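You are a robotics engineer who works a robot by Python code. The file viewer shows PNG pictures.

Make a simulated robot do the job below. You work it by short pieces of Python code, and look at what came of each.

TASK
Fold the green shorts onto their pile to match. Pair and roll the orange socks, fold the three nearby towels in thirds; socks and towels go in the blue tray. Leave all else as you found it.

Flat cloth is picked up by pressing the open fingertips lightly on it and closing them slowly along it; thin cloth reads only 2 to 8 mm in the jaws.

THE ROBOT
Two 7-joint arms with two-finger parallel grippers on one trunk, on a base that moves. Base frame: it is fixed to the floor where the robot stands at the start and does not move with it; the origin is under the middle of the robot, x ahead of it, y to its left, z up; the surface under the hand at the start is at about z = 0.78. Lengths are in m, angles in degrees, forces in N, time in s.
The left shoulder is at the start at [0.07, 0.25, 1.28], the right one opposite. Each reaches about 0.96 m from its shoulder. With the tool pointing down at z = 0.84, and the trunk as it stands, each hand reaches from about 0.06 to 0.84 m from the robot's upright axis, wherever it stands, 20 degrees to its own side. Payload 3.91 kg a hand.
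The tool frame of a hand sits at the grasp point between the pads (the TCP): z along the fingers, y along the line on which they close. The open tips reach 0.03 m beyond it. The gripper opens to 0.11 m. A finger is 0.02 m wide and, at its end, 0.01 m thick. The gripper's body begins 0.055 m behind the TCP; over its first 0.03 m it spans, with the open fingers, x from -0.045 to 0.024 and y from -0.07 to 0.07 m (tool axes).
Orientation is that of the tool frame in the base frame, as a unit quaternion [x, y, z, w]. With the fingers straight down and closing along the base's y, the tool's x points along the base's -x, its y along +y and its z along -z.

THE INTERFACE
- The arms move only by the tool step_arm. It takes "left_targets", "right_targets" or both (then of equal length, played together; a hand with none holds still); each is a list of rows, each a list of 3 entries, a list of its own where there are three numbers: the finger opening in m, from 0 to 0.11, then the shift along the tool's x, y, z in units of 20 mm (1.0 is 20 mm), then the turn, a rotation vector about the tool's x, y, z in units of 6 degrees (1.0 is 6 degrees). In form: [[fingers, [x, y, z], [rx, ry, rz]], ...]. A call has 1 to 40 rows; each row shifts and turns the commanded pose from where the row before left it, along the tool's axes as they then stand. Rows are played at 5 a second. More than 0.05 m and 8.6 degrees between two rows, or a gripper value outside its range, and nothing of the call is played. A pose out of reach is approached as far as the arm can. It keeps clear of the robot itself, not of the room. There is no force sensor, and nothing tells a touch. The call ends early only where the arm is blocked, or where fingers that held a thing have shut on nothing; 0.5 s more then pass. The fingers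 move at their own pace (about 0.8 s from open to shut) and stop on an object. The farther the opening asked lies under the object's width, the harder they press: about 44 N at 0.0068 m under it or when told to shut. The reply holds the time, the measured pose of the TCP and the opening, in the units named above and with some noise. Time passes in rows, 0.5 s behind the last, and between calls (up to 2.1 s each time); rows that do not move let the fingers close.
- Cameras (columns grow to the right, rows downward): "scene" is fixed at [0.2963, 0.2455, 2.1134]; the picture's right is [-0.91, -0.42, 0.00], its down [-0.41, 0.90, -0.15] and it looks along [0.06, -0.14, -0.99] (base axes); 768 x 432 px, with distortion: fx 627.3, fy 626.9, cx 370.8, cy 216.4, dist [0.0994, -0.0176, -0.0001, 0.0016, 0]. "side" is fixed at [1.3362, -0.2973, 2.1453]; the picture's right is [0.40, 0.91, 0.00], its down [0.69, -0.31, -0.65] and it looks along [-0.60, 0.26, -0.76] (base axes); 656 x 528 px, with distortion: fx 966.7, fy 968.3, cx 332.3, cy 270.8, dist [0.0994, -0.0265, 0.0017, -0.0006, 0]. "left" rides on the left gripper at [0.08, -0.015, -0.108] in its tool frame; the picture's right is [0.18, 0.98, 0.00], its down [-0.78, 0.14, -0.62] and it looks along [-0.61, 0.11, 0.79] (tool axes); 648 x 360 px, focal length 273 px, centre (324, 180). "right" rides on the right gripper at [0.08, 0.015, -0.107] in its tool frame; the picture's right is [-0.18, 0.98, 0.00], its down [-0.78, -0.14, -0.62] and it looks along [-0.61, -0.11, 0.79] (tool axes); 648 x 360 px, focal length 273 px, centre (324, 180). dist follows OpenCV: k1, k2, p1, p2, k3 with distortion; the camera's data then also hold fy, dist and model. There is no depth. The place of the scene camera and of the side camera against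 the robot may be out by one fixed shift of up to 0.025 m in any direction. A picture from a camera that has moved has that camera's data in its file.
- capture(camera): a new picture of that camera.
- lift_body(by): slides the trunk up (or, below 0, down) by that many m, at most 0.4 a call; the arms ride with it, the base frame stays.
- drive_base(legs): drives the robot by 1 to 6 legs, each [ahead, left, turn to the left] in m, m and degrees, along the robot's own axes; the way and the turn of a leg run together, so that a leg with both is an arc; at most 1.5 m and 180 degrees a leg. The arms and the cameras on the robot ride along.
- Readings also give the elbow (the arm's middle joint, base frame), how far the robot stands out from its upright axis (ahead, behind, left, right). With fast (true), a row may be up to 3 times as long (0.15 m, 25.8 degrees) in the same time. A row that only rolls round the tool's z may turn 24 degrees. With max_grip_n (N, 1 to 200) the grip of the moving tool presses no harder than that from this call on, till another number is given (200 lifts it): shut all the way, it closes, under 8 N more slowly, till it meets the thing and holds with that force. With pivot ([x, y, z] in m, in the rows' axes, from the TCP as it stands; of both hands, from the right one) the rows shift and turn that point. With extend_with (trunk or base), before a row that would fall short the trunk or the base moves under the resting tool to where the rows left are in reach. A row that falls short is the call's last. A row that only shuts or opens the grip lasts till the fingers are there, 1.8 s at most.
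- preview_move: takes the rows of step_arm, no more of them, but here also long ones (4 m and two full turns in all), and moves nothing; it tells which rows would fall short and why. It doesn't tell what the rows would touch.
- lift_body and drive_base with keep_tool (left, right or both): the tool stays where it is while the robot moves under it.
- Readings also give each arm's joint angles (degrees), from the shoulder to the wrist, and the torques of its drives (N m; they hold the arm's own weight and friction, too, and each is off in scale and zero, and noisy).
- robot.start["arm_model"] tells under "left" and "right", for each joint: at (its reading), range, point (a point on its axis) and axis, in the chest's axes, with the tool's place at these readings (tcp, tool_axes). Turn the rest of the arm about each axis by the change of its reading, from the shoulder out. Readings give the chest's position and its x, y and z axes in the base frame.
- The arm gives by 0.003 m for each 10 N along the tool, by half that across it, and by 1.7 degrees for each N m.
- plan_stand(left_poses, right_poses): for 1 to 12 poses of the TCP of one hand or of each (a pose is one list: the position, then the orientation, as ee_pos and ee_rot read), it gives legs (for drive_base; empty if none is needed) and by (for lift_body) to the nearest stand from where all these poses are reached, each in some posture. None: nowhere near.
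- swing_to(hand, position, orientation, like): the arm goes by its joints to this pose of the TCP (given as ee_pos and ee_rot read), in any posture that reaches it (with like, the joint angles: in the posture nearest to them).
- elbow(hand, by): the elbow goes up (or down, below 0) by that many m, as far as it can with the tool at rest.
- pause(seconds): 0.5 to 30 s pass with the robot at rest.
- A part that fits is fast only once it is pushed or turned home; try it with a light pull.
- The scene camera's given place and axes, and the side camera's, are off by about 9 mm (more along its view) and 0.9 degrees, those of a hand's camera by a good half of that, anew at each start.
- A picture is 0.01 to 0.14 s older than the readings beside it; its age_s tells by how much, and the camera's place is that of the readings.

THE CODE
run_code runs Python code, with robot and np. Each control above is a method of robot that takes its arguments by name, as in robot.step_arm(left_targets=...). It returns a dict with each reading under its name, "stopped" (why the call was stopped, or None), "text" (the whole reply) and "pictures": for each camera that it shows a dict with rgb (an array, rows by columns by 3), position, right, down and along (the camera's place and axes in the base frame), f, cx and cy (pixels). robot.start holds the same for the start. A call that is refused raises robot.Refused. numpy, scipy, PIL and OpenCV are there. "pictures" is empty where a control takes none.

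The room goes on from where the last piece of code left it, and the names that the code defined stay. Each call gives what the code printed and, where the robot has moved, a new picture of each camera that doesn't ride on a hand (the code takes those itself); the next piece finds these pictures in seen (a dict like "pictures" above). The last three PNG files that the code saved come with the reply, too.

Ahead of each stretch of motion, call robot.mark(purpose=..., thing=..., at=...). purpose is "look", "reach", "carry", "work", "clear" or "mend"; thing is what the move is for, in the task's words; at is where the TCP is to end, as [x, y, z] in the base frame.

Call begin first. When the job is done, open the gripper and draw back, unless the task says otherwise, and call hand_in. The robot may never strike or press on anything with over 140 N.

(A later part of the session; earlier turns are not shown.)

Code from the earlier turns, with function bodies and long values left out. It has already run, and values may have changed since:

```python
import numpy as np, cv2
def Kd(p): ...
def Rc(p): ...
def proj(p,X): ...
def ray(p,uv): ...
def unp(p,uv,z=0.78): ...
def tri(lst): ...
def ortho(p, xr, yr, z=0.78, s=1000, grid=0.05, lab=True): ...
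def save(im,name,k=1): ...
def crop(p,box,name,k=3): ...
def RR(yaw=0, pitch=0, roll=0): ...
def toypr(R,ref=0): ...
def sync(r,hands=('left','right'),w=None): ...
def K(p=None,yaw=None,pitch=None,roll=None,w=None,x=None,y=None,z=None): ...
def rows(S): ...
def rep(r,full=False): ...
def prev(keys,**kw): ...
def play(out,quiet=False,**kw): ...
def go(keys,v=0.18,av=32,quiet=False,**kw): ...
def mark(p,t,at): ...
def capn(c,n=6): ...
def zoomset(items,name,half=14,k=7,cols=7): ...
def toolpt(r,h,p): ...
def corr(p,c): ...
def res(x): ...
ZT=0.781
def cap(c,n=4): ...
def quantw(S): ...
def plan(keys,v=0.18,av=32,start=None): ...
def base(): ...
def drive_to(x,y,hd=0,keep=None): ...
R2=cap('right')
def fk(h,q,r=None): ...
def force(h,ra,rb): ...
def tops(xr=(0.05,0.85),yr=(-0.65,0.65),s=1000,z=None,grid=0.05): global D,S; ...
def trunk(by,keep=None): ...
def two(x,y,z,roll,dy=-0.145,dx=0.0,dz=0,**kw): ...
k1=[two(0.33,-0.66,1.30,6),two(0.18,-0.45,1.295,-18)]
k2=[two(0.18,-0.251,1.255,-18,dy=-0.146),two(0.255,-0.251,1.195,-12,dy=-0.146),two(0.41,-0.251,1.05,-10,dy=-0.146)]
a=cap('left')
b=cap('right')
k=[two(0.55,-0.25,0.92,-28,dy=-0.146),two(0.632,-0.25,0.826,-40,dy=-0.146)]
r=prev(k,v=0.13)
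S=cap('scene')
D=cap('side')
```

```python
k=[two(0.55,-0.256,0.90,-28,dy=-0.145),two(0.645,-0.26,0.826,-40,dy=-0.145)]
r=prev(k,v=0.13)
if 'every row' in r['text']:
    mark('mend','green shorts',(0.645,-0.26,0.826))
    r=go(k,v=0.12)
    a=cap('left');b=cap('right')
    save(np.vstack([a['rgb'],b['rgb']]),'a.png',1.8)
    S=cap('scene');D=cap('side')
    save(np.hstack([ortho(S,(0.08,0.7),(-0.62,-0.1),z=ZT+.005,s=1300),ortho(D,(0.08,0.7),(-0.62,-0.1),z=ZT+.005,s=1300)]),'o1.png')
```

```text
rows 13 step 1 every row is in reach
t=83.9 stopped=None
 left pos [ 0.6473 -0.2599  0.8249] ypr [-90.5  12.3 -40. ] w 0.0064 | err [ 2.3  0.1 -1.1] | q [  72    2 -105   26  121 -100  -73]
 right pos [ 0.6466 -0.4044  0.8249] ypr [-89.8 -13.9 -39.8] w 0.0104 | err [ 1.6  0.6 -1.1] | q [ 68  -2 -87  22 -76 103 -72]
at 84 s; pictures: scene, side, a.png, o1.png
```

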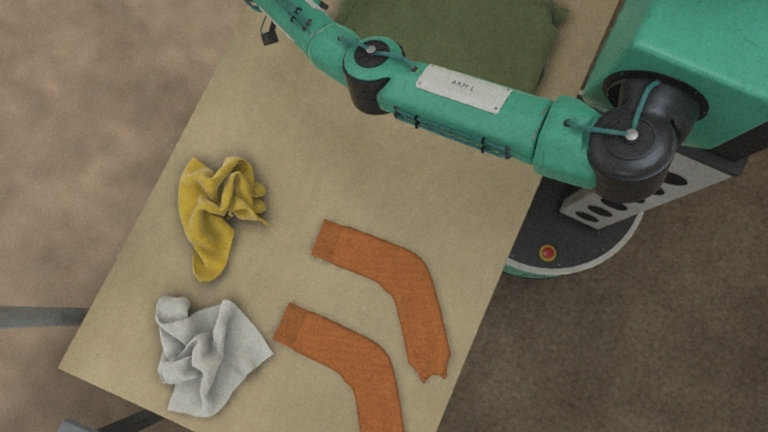

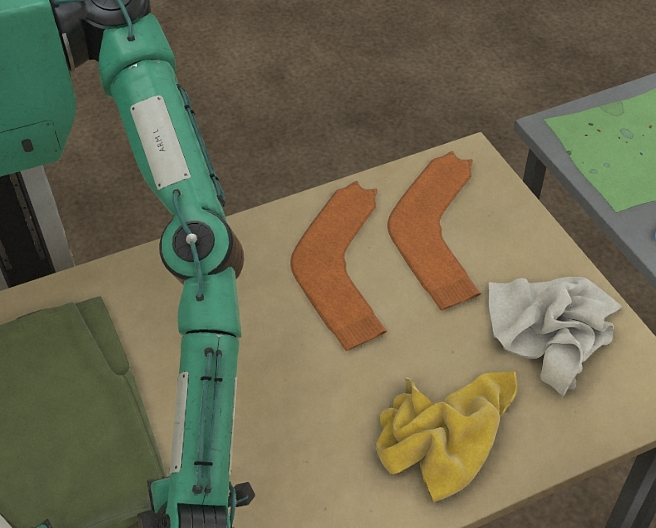

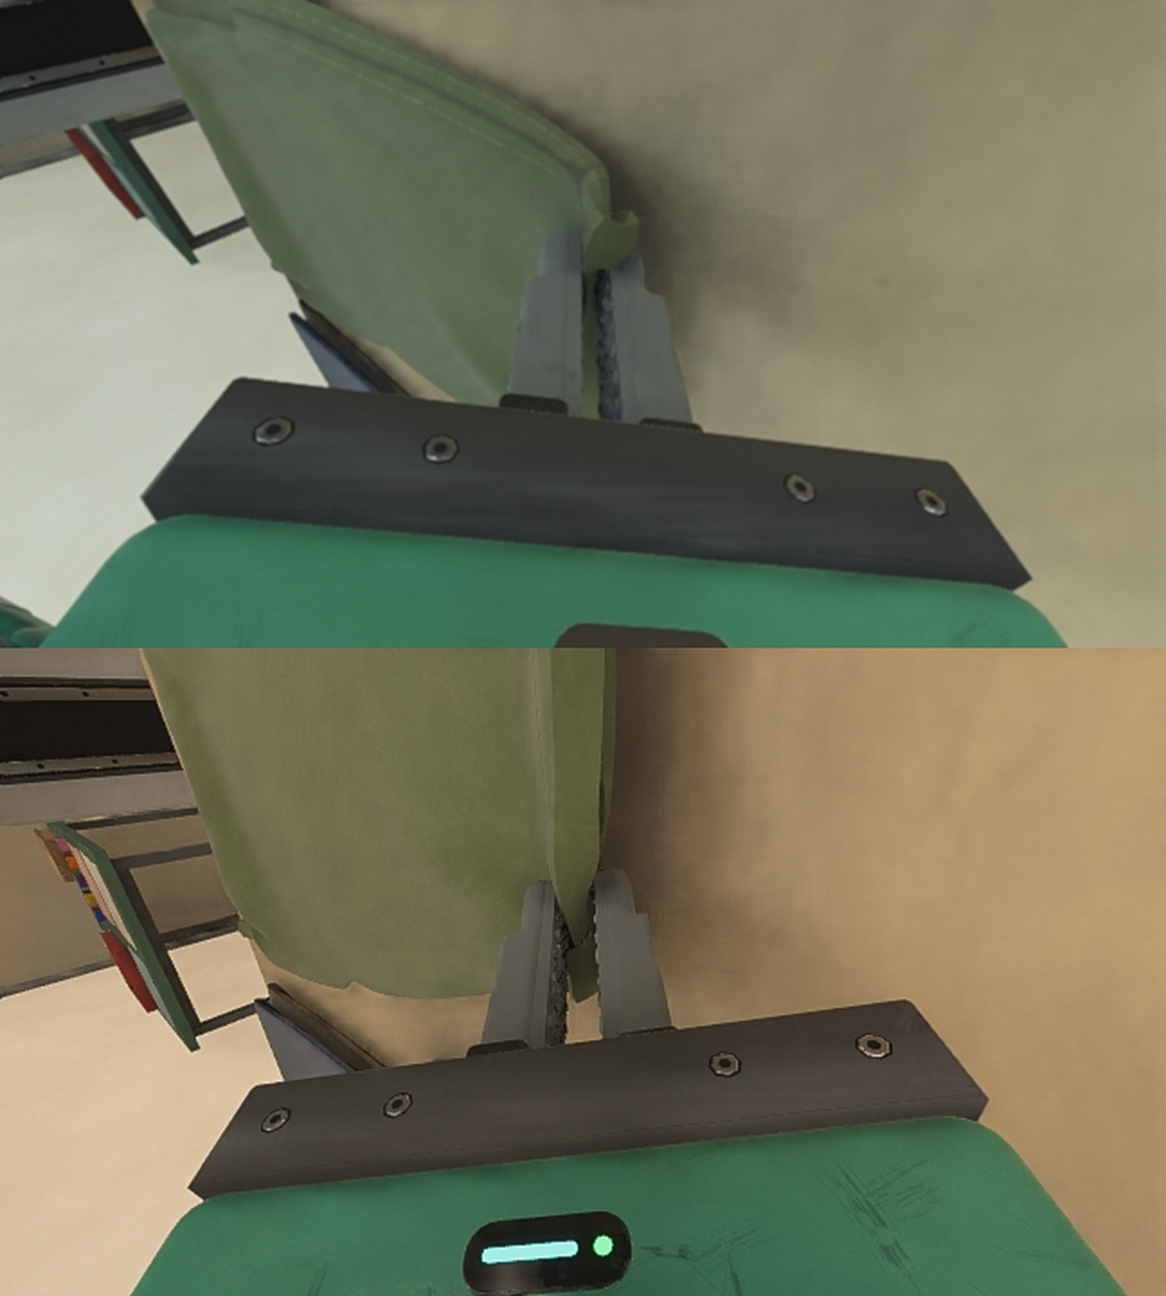

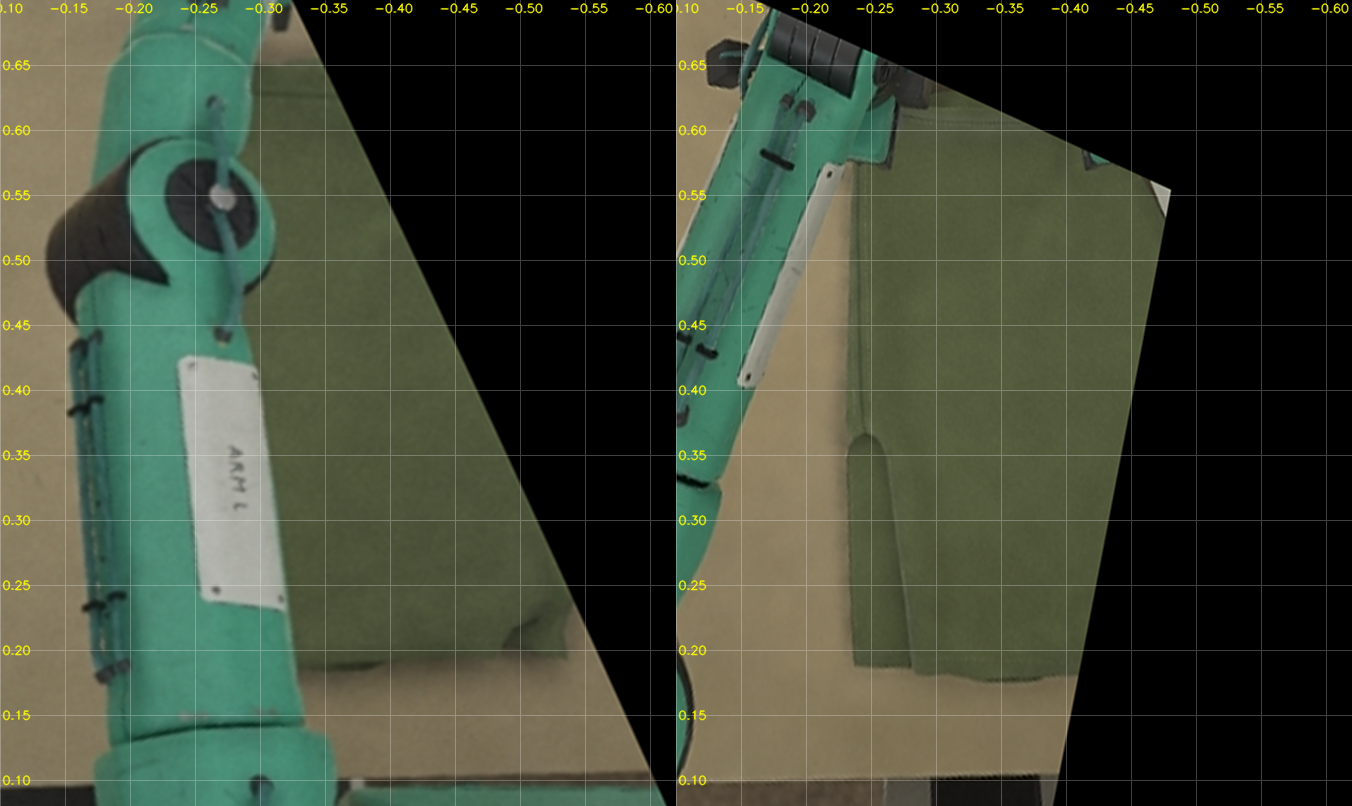

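```python
k=[dict(L=K(x=0.648,z=0.83,w=0.035),R=K(x=0.648,z=0.83,w=0.038),t=0.6),two(0.668,-0.26,0.862,-24,dy=-0.145),two(0.64,-0.25,0.92,-6,dy=-0.17),
   dict(L=K((0.45,-0.235,0.97),roll=0,pitch=0,w=0.05),R=K((0.42,-0.47,0.97),roll=0,pitch=-12,w=0.05))]
r=prev(k,v=0.15)
if 'every row' in r['text']:
    mark('clear','green shorts',(0.45,-0.235,0.97))
    r=go(k,v=0.15)
    a=cap('left');b=cap('right')
    save(np.vstack([a['rgb'],b['rgb']]),'a.png',1.8)
    S=cap('scene');D=cap('side')
    save(np.hstack([ortho(p,(0.12,0.72),(-0.62,-0.18),z=ZT+.005,s=1000) for p in (S,D,a,b)]),'o1.png')
```

```text
rows 17 step 1 every row is in reach
t=88.6 stopped=None
 left pos [ 0.4511 -0.235   0.9697] ypr [-90.4   0.1  -0.1] w 0.0500 | err [ 1.1  0.  -0.3] | q [ 103   32 -120  122   88  -65   -3]
 right pos [ 0.4212 -0.4699  0.9693] ypr [-89.9 -12.2  -0.1] w 0.0496 | err [ 1.2  0.1 -0.7] | q [  76   46  -90  129 -103   76   -8]
at 89 s; pictures: scene, side, a.png, o1.png
```

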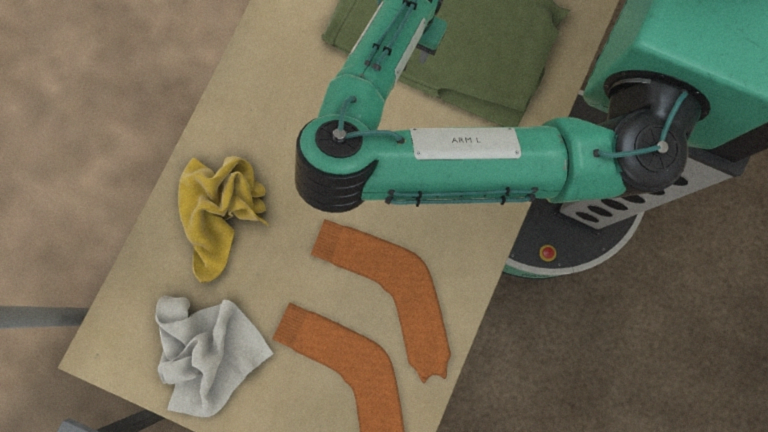

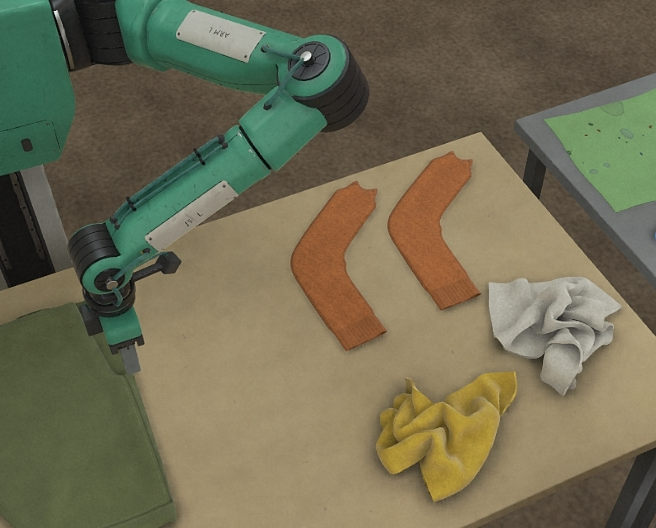

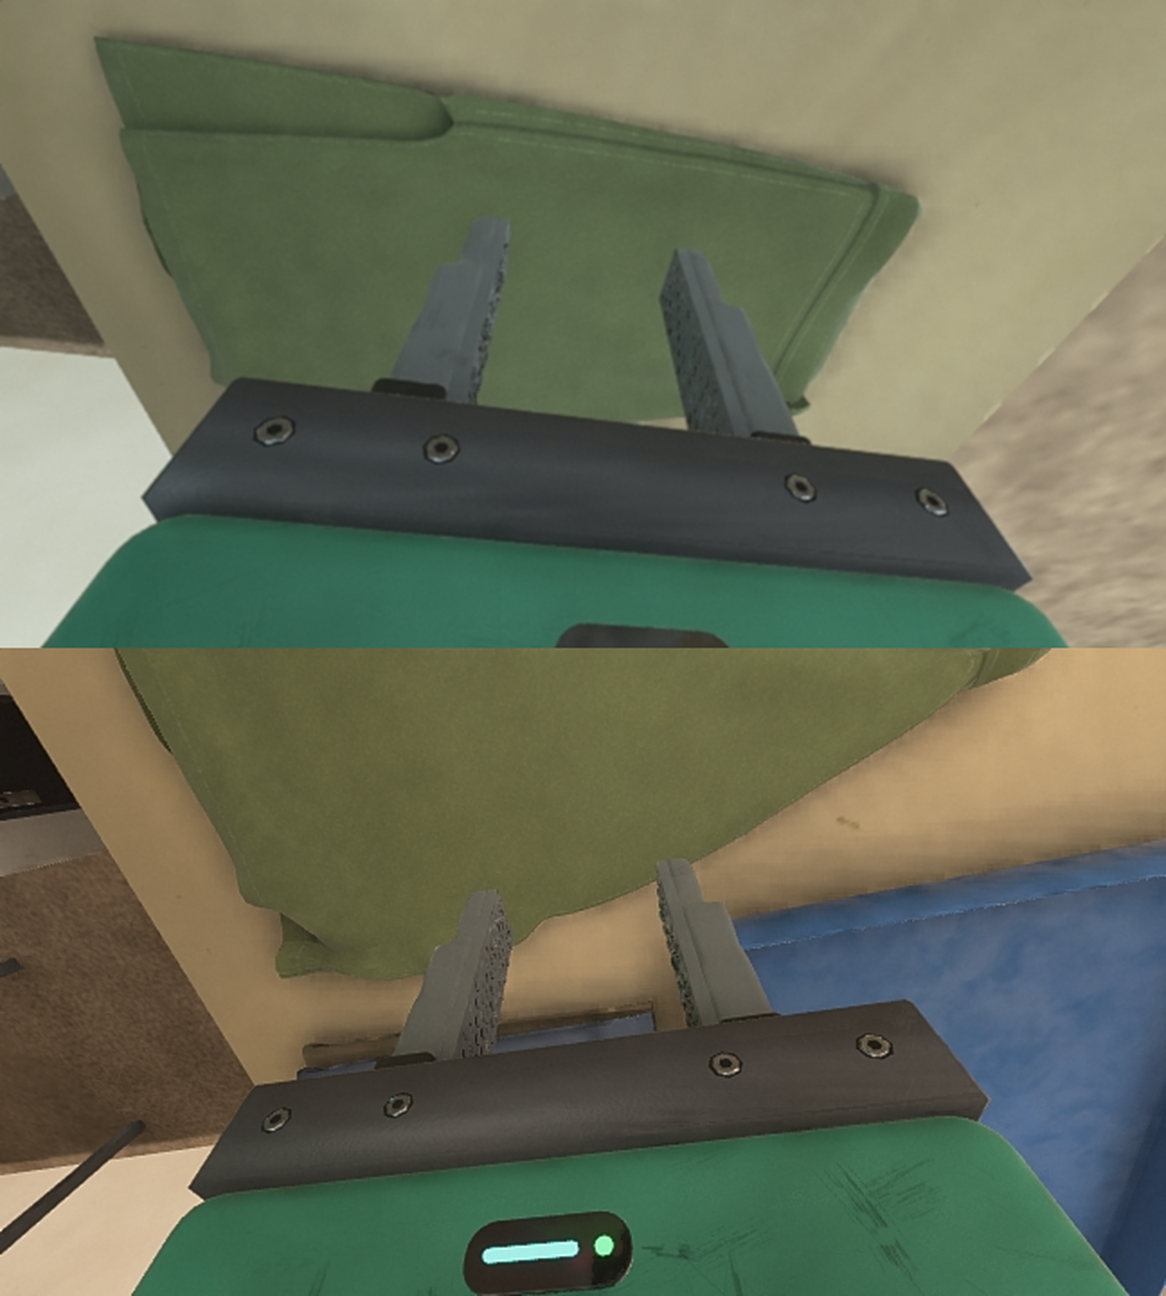

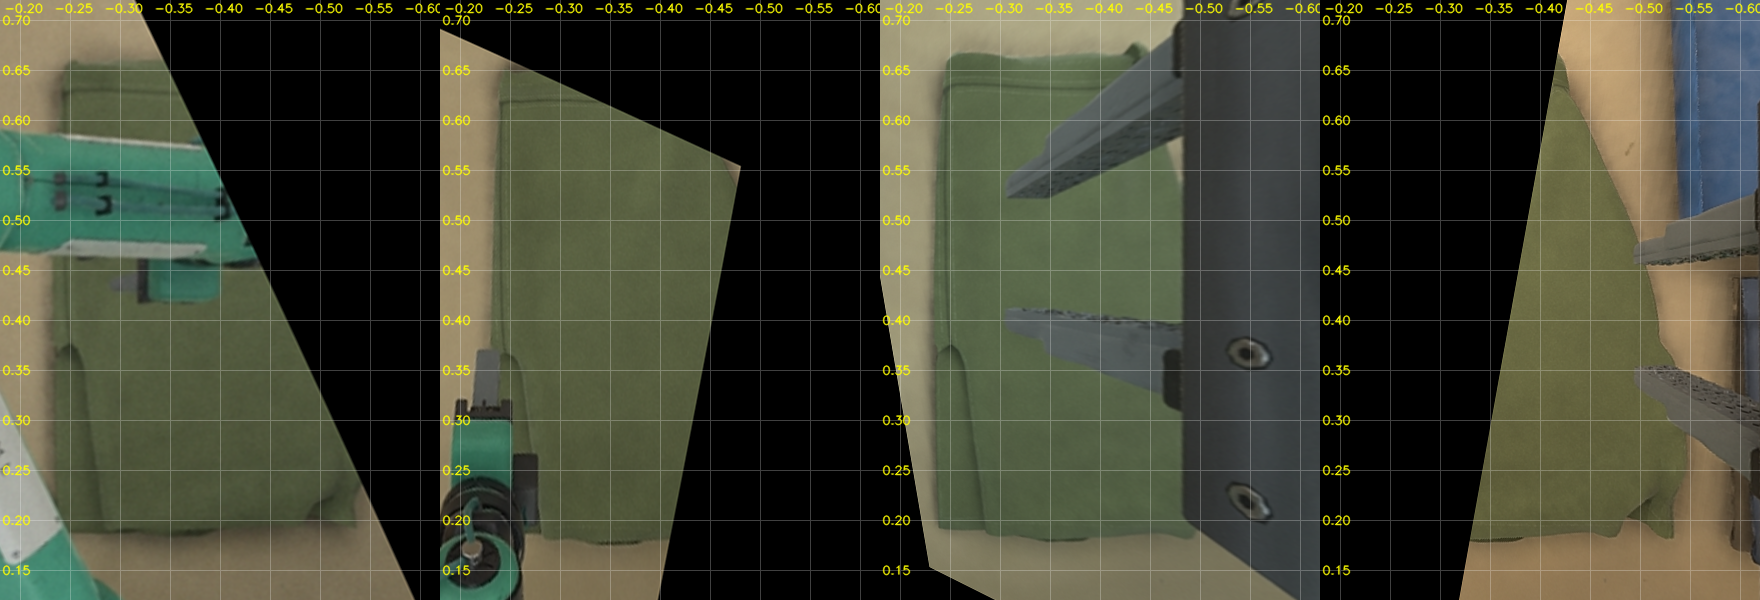

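```python
k=[dict(L=K((0.395,-0.268,0.86),pitch=0,w=0.055),R=K((0.395,-0.485,0.86),pitch=0,w=0.055)),dict(L=K((0.392,-0.272,0.8115)),R=K((0.392,-0.485,0.812)),v=0.07)]
r=prev(k,v=0.15)
if 'every row' in r['text']:
    mark('reach','green shorts',(0.392,-0.272,0.812))
    r=go(k,v=0.15)
    a0=cap('left');b0=cap('right')
    r=go([dict(L=K(w=0),R=K(w=0),t=1.8),dict(L=K(),t=0.4)])
    a=cap('left');b=cap('right')
    save(np.vstack([np.hstack([a0['rgb'][20:240,200:450],b0['rgb'][20:240,200:450]]),np.hstack([a['rgb'][20:240,200:450],b['rgb'][20:240,200:450]])]),'a.png',2.6)
```

```text
rows 8 step 1 every row is in reach
t=90.6 stopped=None
 left pos [ 0.3931 -0.272   0.815 ] ypr [-90.3  -0.    0.3] w 0.0550 | err [1.1 0.  3.5] | q [  86   21 -128  117   65  -58   14]
 right pos [ 0.3929 -0.4842  0.8151] ypr [-90.    0.1   0.1] w 0.0546 | err [0.9 0.8 3.1] | q [  65   40 -104  121 -123   76   -3]
t=98.1 stopped=None
 left pos [ 0.3933 -0.2732  0.8154] ypr [-90.4   0.2   0. ] w 0.0073 | err [ 1.3 -1.2  3.9] | q [  86   21 -127  117   66  -58   14]
 right pos [ 0.392  -0.4835  0.815 ] ypr [-90.1  -0.3  -0. ] w 0.0089 | err [0.  1.5 3. ] | q [  64   40 -103  121 -123   76   -3]
at 98 s; pictures: scene, side, a.png
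```

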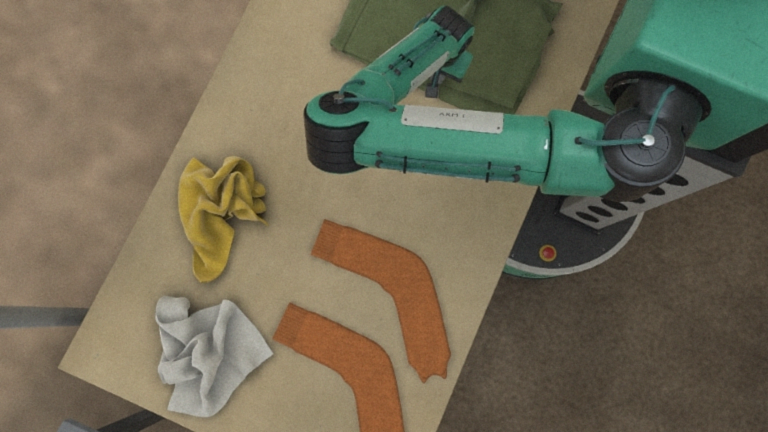

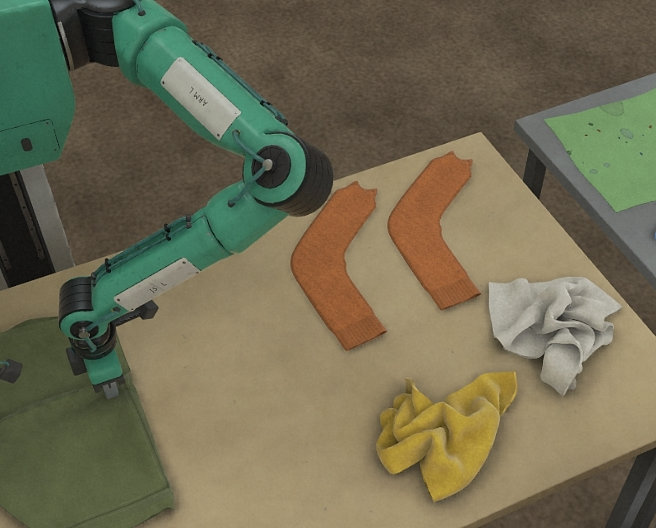

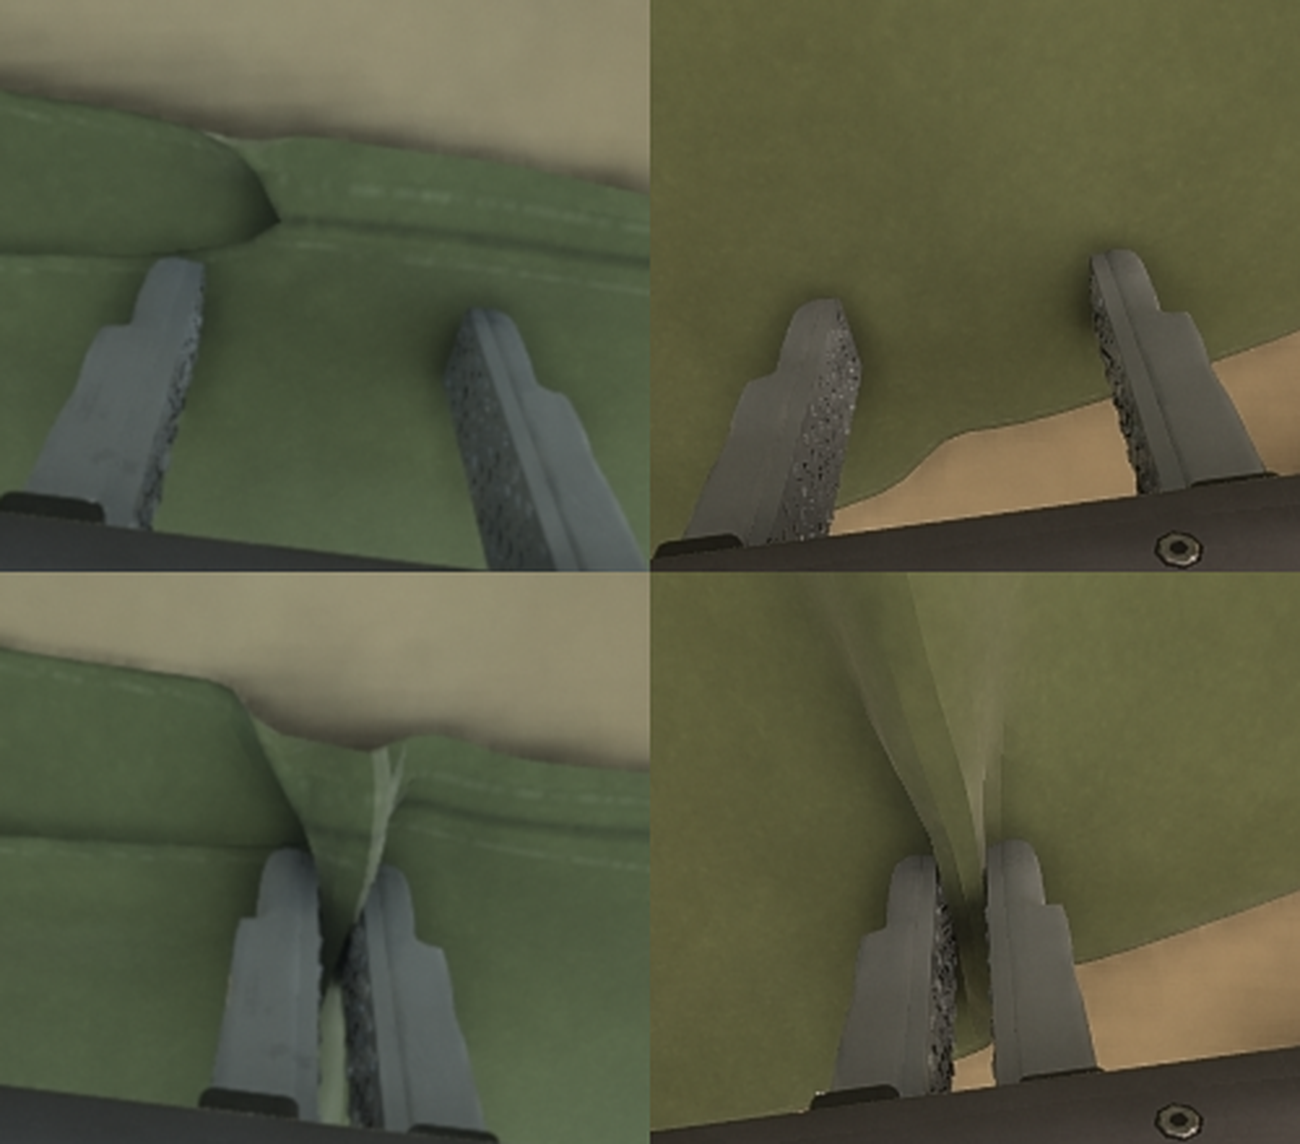

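```python
k=[dict(L=K(z=1.025),R=K(z=1.025))]
mark('work','green shorts',(0.392,-0.272,1.125))
r=go(k,v=0.12)
r=trunk(0.10)
a=cap('left');b=cap('right');D=cap('side')
save(np.vstack([a['rgb'],b['rgb']]),'a.png',1.8)
crop(D,(0,200,260,528),'b.png',3)
```

```text
t=100.9 stopped=None
 left pos [ 0.3925 -0.272   1.0249] ypr [-90.3   0.   -0.3] w 0.0072 | err [ 0.5  0.  -0.1] | q [ 107   28 -113  130   93  -69    8]
 right pos [ 0.3927 -0.4839  1.0238] ypr [-90.2  -0.2   0.1] w 0.0085 | err [ 0.7  1.1 -1.2] | q [ 83  43 -89 134 -96  91   1]
chest [0.0056, -0.3472, 1.3479]
t=102.8 stopped=None
 left pos [ 0.3934 -0.2719  1.1243] ypr [-90.3   0.   -0.3] w 0.0072 | err [0. 0. 0.] | q [ 108   28 -114  130   93  -68    8]
 right pos [ 0.3929 -0.4848  1.1233] ypr [-90.2  -0.2  -0. ] w 0.0085 | err [0. 0. 0.] | q [ 83  43 -89 134 -96  90   1]
at 103 s; pictures: scene, side, a.png, b.png
```

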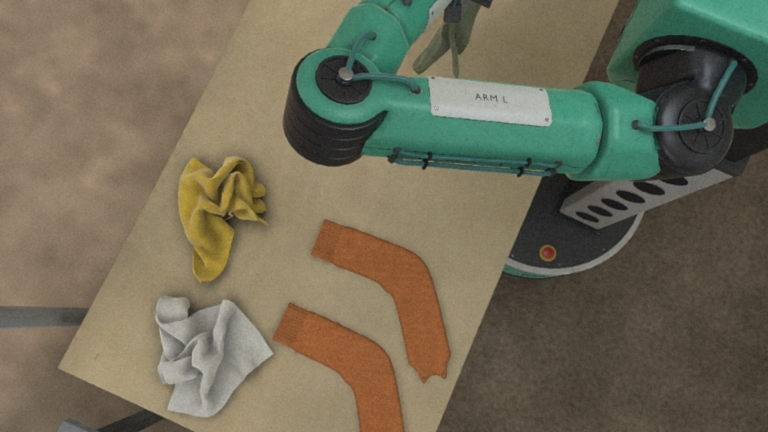

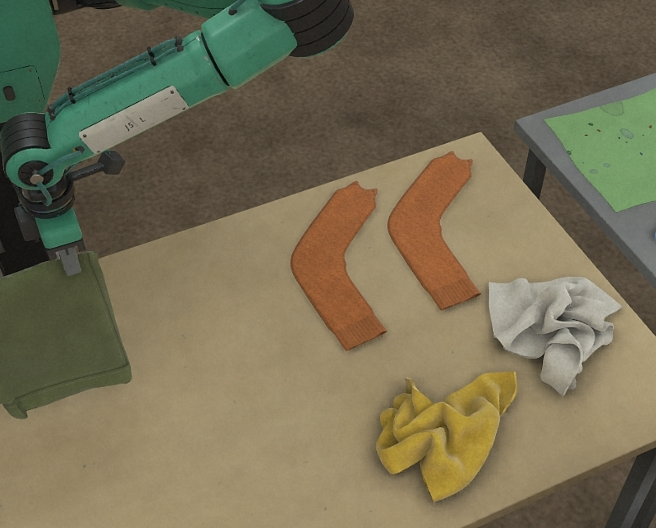

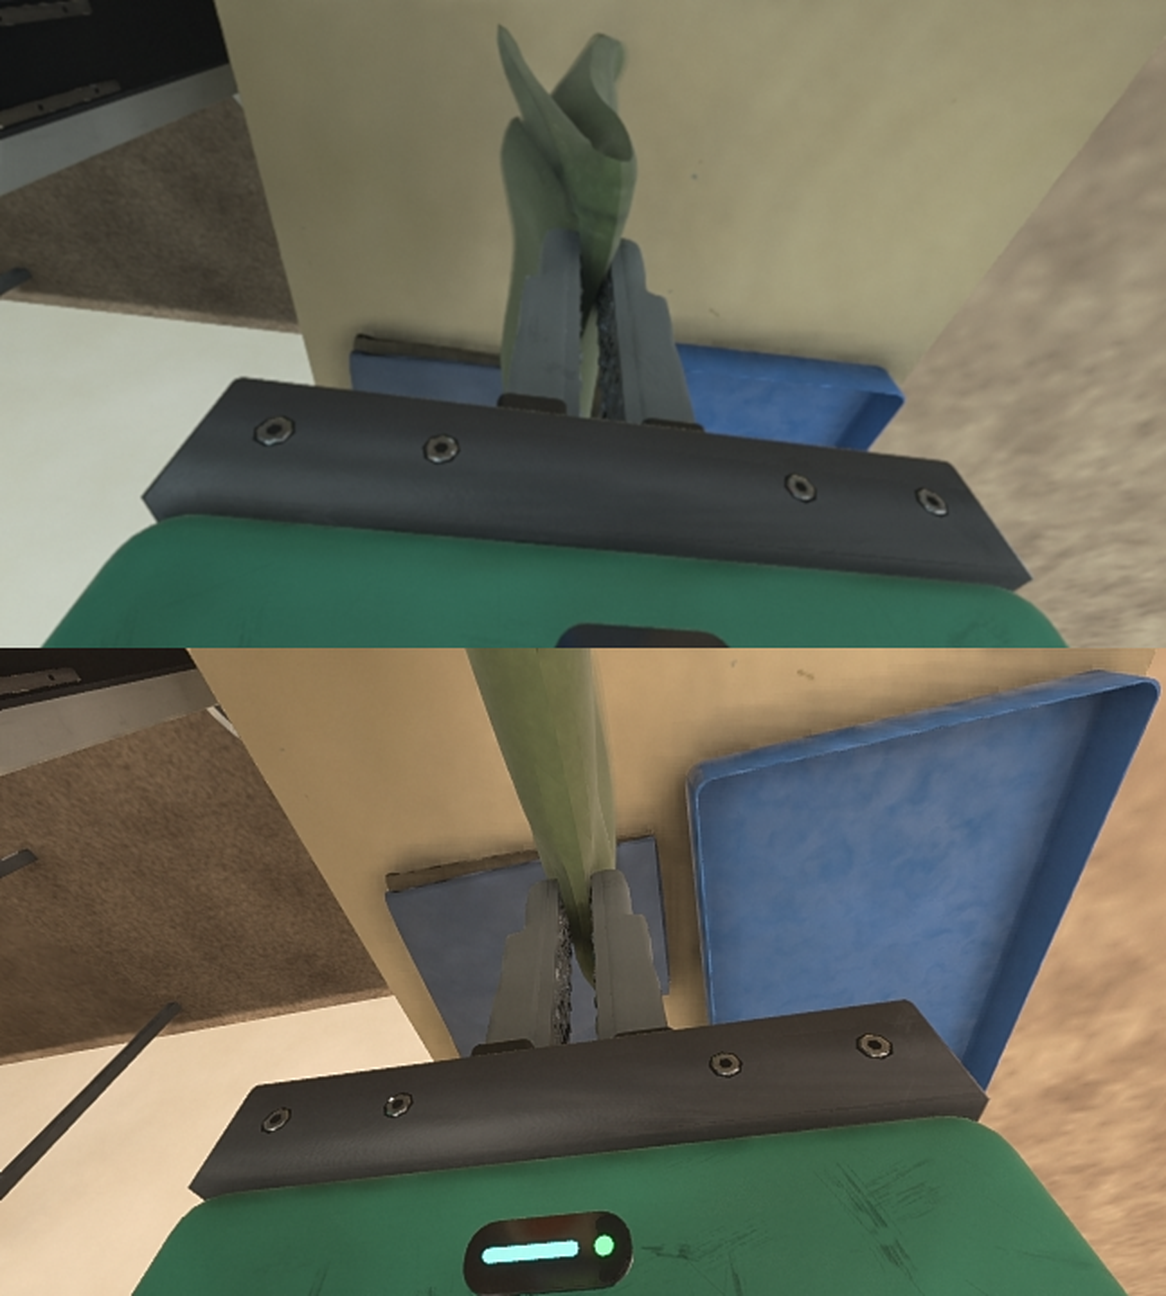

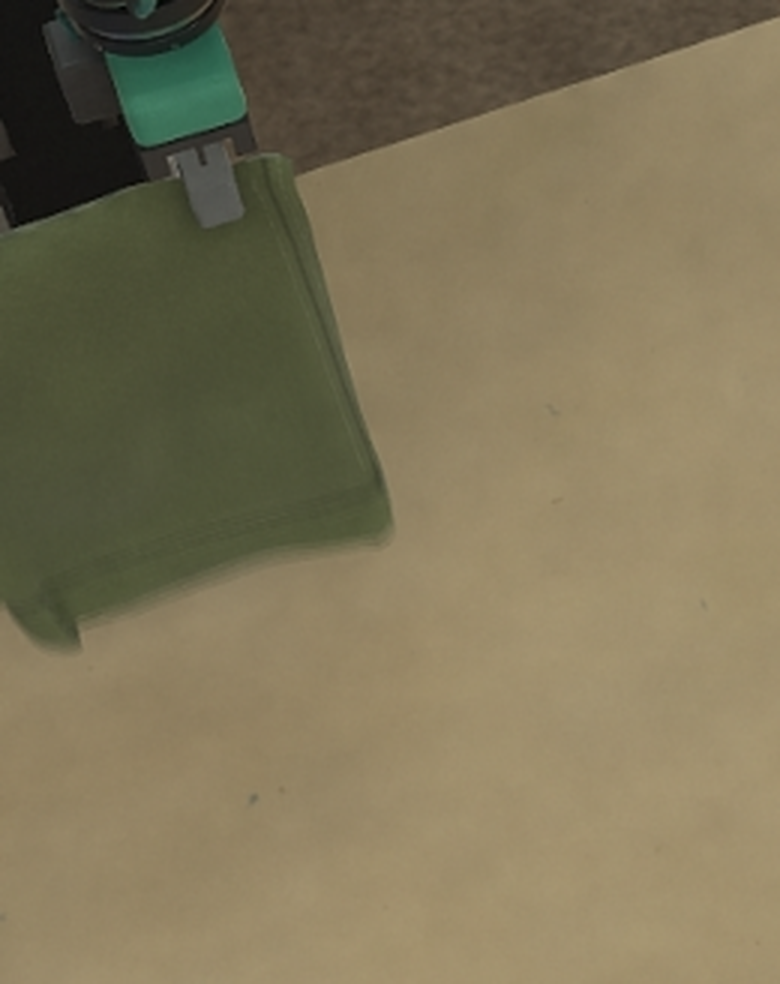

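```python
mark('carry','green shorts',(0.43,-0.632,1.10))
r=drive_to(-0.17,-0.575)
def tipK(x,y,z,yaw,pitch,roll,w=None):
    t=RR(yaw,pitch,roll).apply([0,0,0.03]); return K(np.array([x,y,z])-t,yaw=yaw,pitch=pitch,roll=roll,w=w)
def twot(x,y,z,roll,dy=-0.2125,dx=0.0,**kw): return dict(L=tipK(x,y,z,-90,0,roll),R=tipK(x+dx,y+dy,z,-90,0,roll),**kw)
k1=[twot(0.425,-0.628,1.08,0)]
k2=[twot(0.425,-0.628,1.052,0),twot(0.378,-0.629,0.997,4),twot(0.335,-0.63,0.965,12),twot(0.25,-0.631,0.885,32),twot(0.195,-0.632,0.828,45)]
r=prev(k1+k2,v=0.12)
if 'every row' in r['text']:
    r=go(k1,v=0.13); print(r['stands out'])
    robot.pause(seconds=0.8)
    a=cap('left');b=cap('right')
    save(np.vstack([a['rgb'],b['rgb']]),'a.png',1.8)
```

```text
base [-0.1673, -0.5832, 0.0] chest [-0.1647, -0.5826, 1.3479] out [0.49, 0.29, 0.5, 0.58]
t=105.4 stopped=None
 left pos [ 0.2219 -0.505   1.1246] ypr [-90.1  -0.2  -0. ] w 0.0072 | err [0. 0. 0.] | q [ 108   28 -114  130   92  -68    8]
 right pos [ 0.2229 -0.7176  1.1239] ypr [-89.8  -0.2   0. ] w 0.0085 | err [0. 0. 0.] | q [ 84  43 -89 134 -96  91   1]
rows 26 step 1 right hand would fall short: row 22, 23, 24, 25, 26 (row 22: joint 5 at its end (1 is at the shoulder); short by 0.009 m and 2.0 degrees; another posture of the arm reaches the last pose; with extend_with the robot looks for a place from which the rows are in reach)
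at 105 s; pictures: scene, side
```

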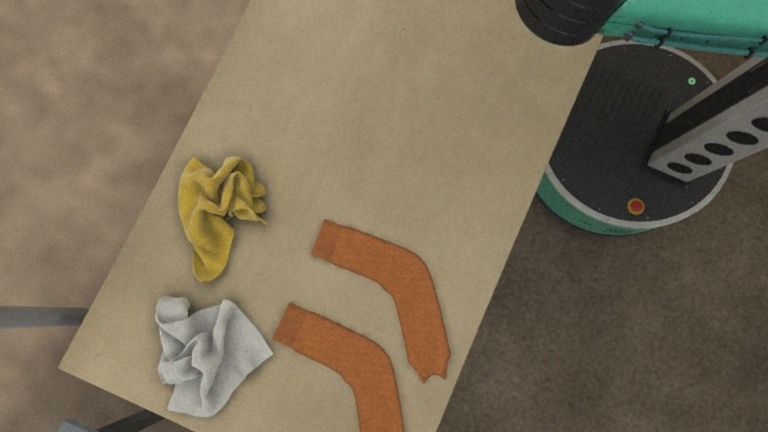

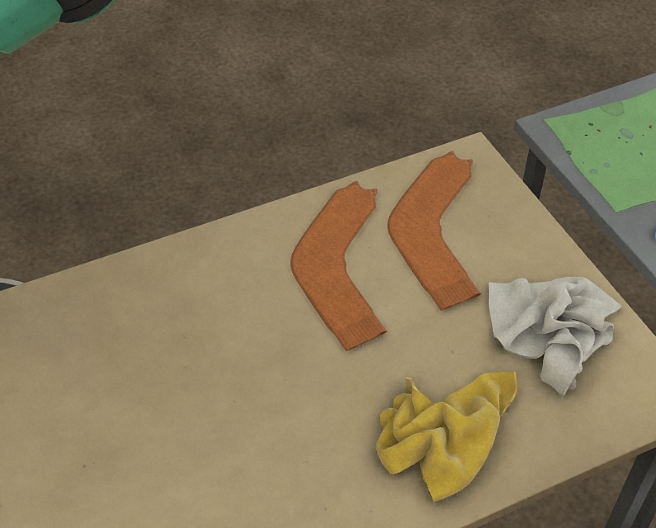

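```python
def twot2(x,y,z,rl,rr,pr=0,dy=-0.2125,**kw): return dict(L=tipK(x,y,z,-90,0,rl),R=tipK(x,y+dy,z,-90,pr,rr),**kw)
for rr,pr in ((35,0),(30,0),(40,-15),(45,-25),(25,0)):
    k2=[twot(0.425,-0.628,1.052,0),twot2(0.378,-0.629,0.997,4,3,pr*.1),twot2(0.335,-0.63,0.965,12,rr*.27,pr*.3),twot2(0.25,-0.631,0.885,32,rr*.7,pr*.7),twot2(0.195,-0.632,0.828,45,rr,pr)]
    print(rr,pr); r=prev(k1+k2,v=0.12)
```

```text
35 0
rows 26 step 1 right hand would fall short: row 24, 25, 26 (row 24: joint 5 at its end (1 is at the shoulder); short by 0.032 m and 4.0 degrees; another posture of the arm reaches the last pose; with extend_with the robot looks for a place from which the rows are in reach)
30 0
rows 26 step 1 right hand would fall short: row 24, 25, 26 (row 24: joint 5 at its end (1 is at the shoulder); short by 0.013 m and 2.0 degrees; another posture of the arm reaches the last pose; with extend_with the robot looks for a place from which the rows are in reach)
40 -15
rows 26 step 1 every row is in reach
45 -25
rows 26 step 1 every row is in reach
25 0
rows 26 step 1 right hand would fall short: row 25, 26 (row 25: joint 5 at its end (1 is at the shoulder); short by 0.015 m and 2.0 degrees; another posture of the arm reaches the last pose; with extend_with the robot looks for a place from which the rows are in reach)
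at 108 s; pictures: scene, side
```

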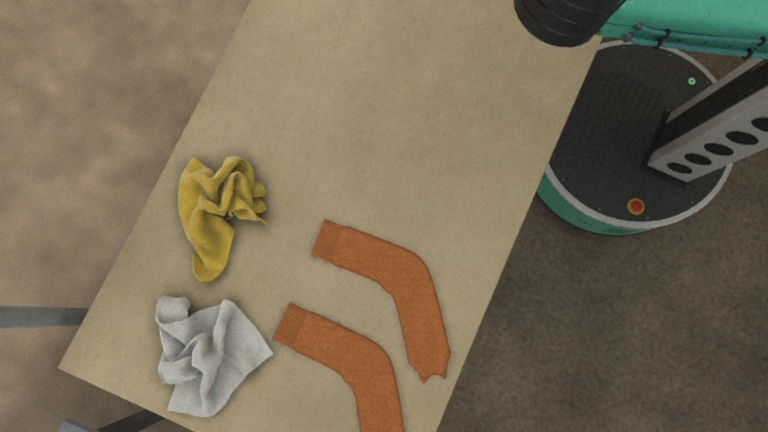

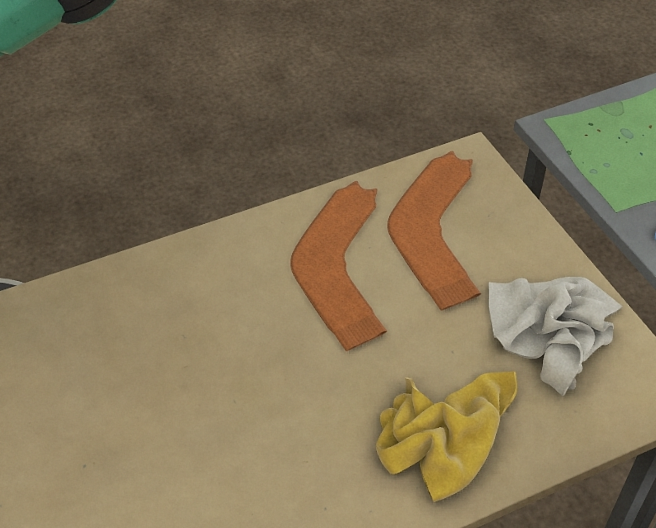

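```python
mark('carry','green shorts',(0.425,-0.628,1.11))
r=go(k1,v=0.13); print(r['stands out'])
robot.pause(seconds=0.8)
a=cap('left');b=cap('right')
save(np.vstack([a['rgb'],b['rgb']]),'a.png',1.8)
save(np.hstack([ortho(p,(0.1,0.55),(-1.0,-0.55),z=0.805,s=1600,grid=0.05) for p in (a,b)]),'o1.png')
```

```text
t=110.2 stopped=None
 left pos [ 0.4256 -0.6271  1.1095] ypr [-90.   -0.2  -0.1] w 0.0072 | err [ 0.6  0.9 -0.5] | q [  99    8 -110   84  102  -73  -17]
 right pos [ 0.4258 -0.8399  1.1096] ypr [-89.8   0.2  -0. ] w 0.0085 | err [ 0.8  0.6 -0.4] | q [ 83  49 -88 101 -95  88 -38]
[0.65, 0.29, 0.36, 0.62]
at 111 s; pictures: scene, side, a.png, o1.png
```

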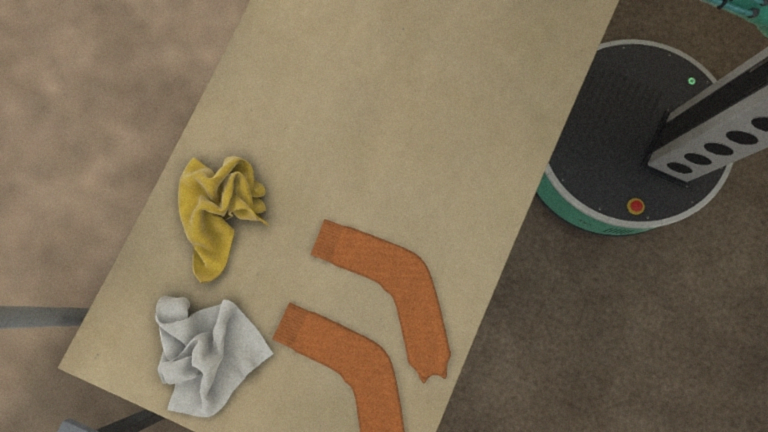

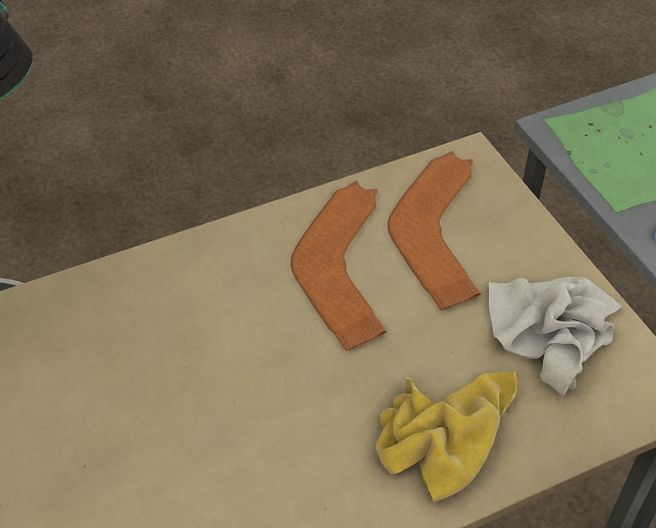

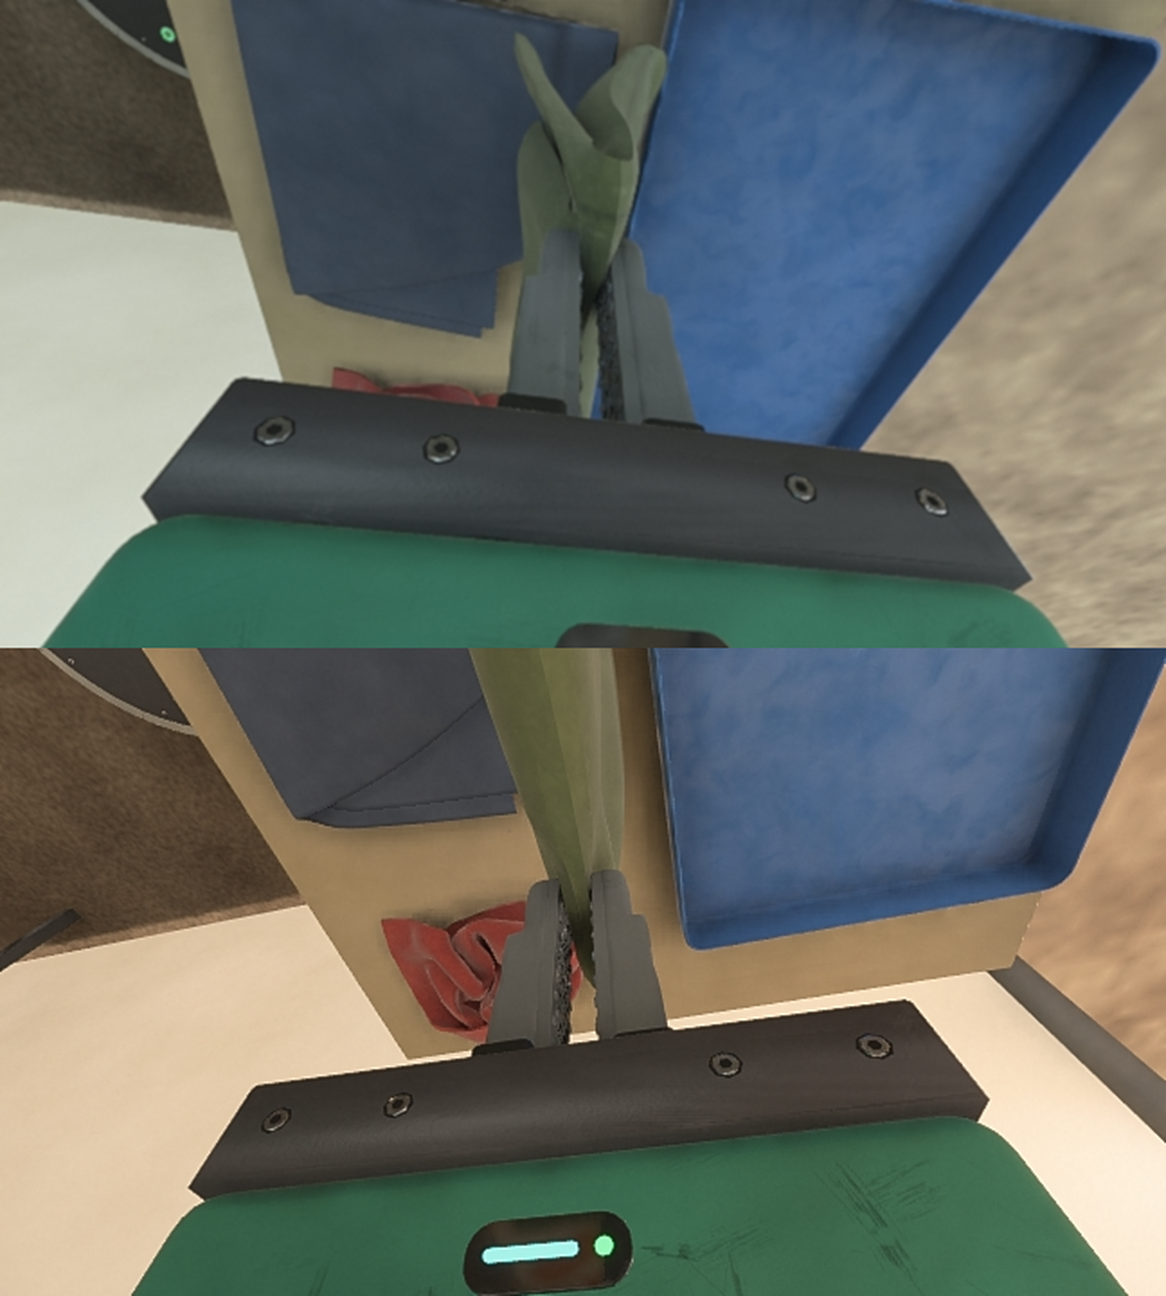

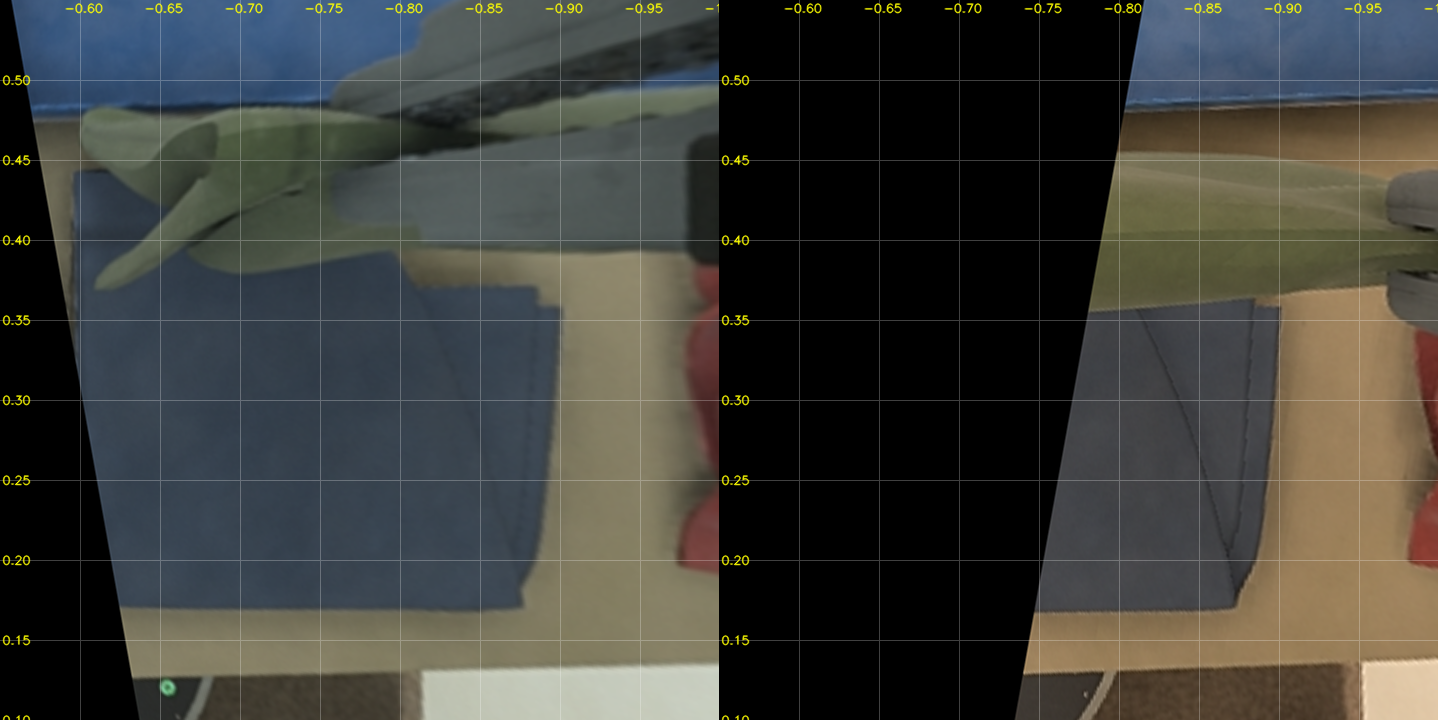

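```python
for i in range(2):
    a=cap('left',2)
    if i==0: a1=a; robot.pause(seconds=0.7)
b=cap('right')
save(np.hstack([a1['rgb'][0:200,240:420],a['rgb'][0:200,240:420]]),'a.png',4)
print(unp(a,[(519/1.8,35/1.8)],0.90),unp(a,[(655/1.8,50/1.8)],0.835))
# tray rim height
print('tray corner',tri([(b,(690/1.8,(947-648)/1.8)),(R2,(757/2,398/2))]))
```

```text
[[ 0.38130408 -0.59660996  0.9       ]] [[ 0.46765673 -0.59866015  0.835     ]]
tray corner (array([ 0.49914891, -1.0648172 ,  0.8096617 ]), array([0.0017, 0.0017]))
at 113 s; pictures: scene, side, a.png
```

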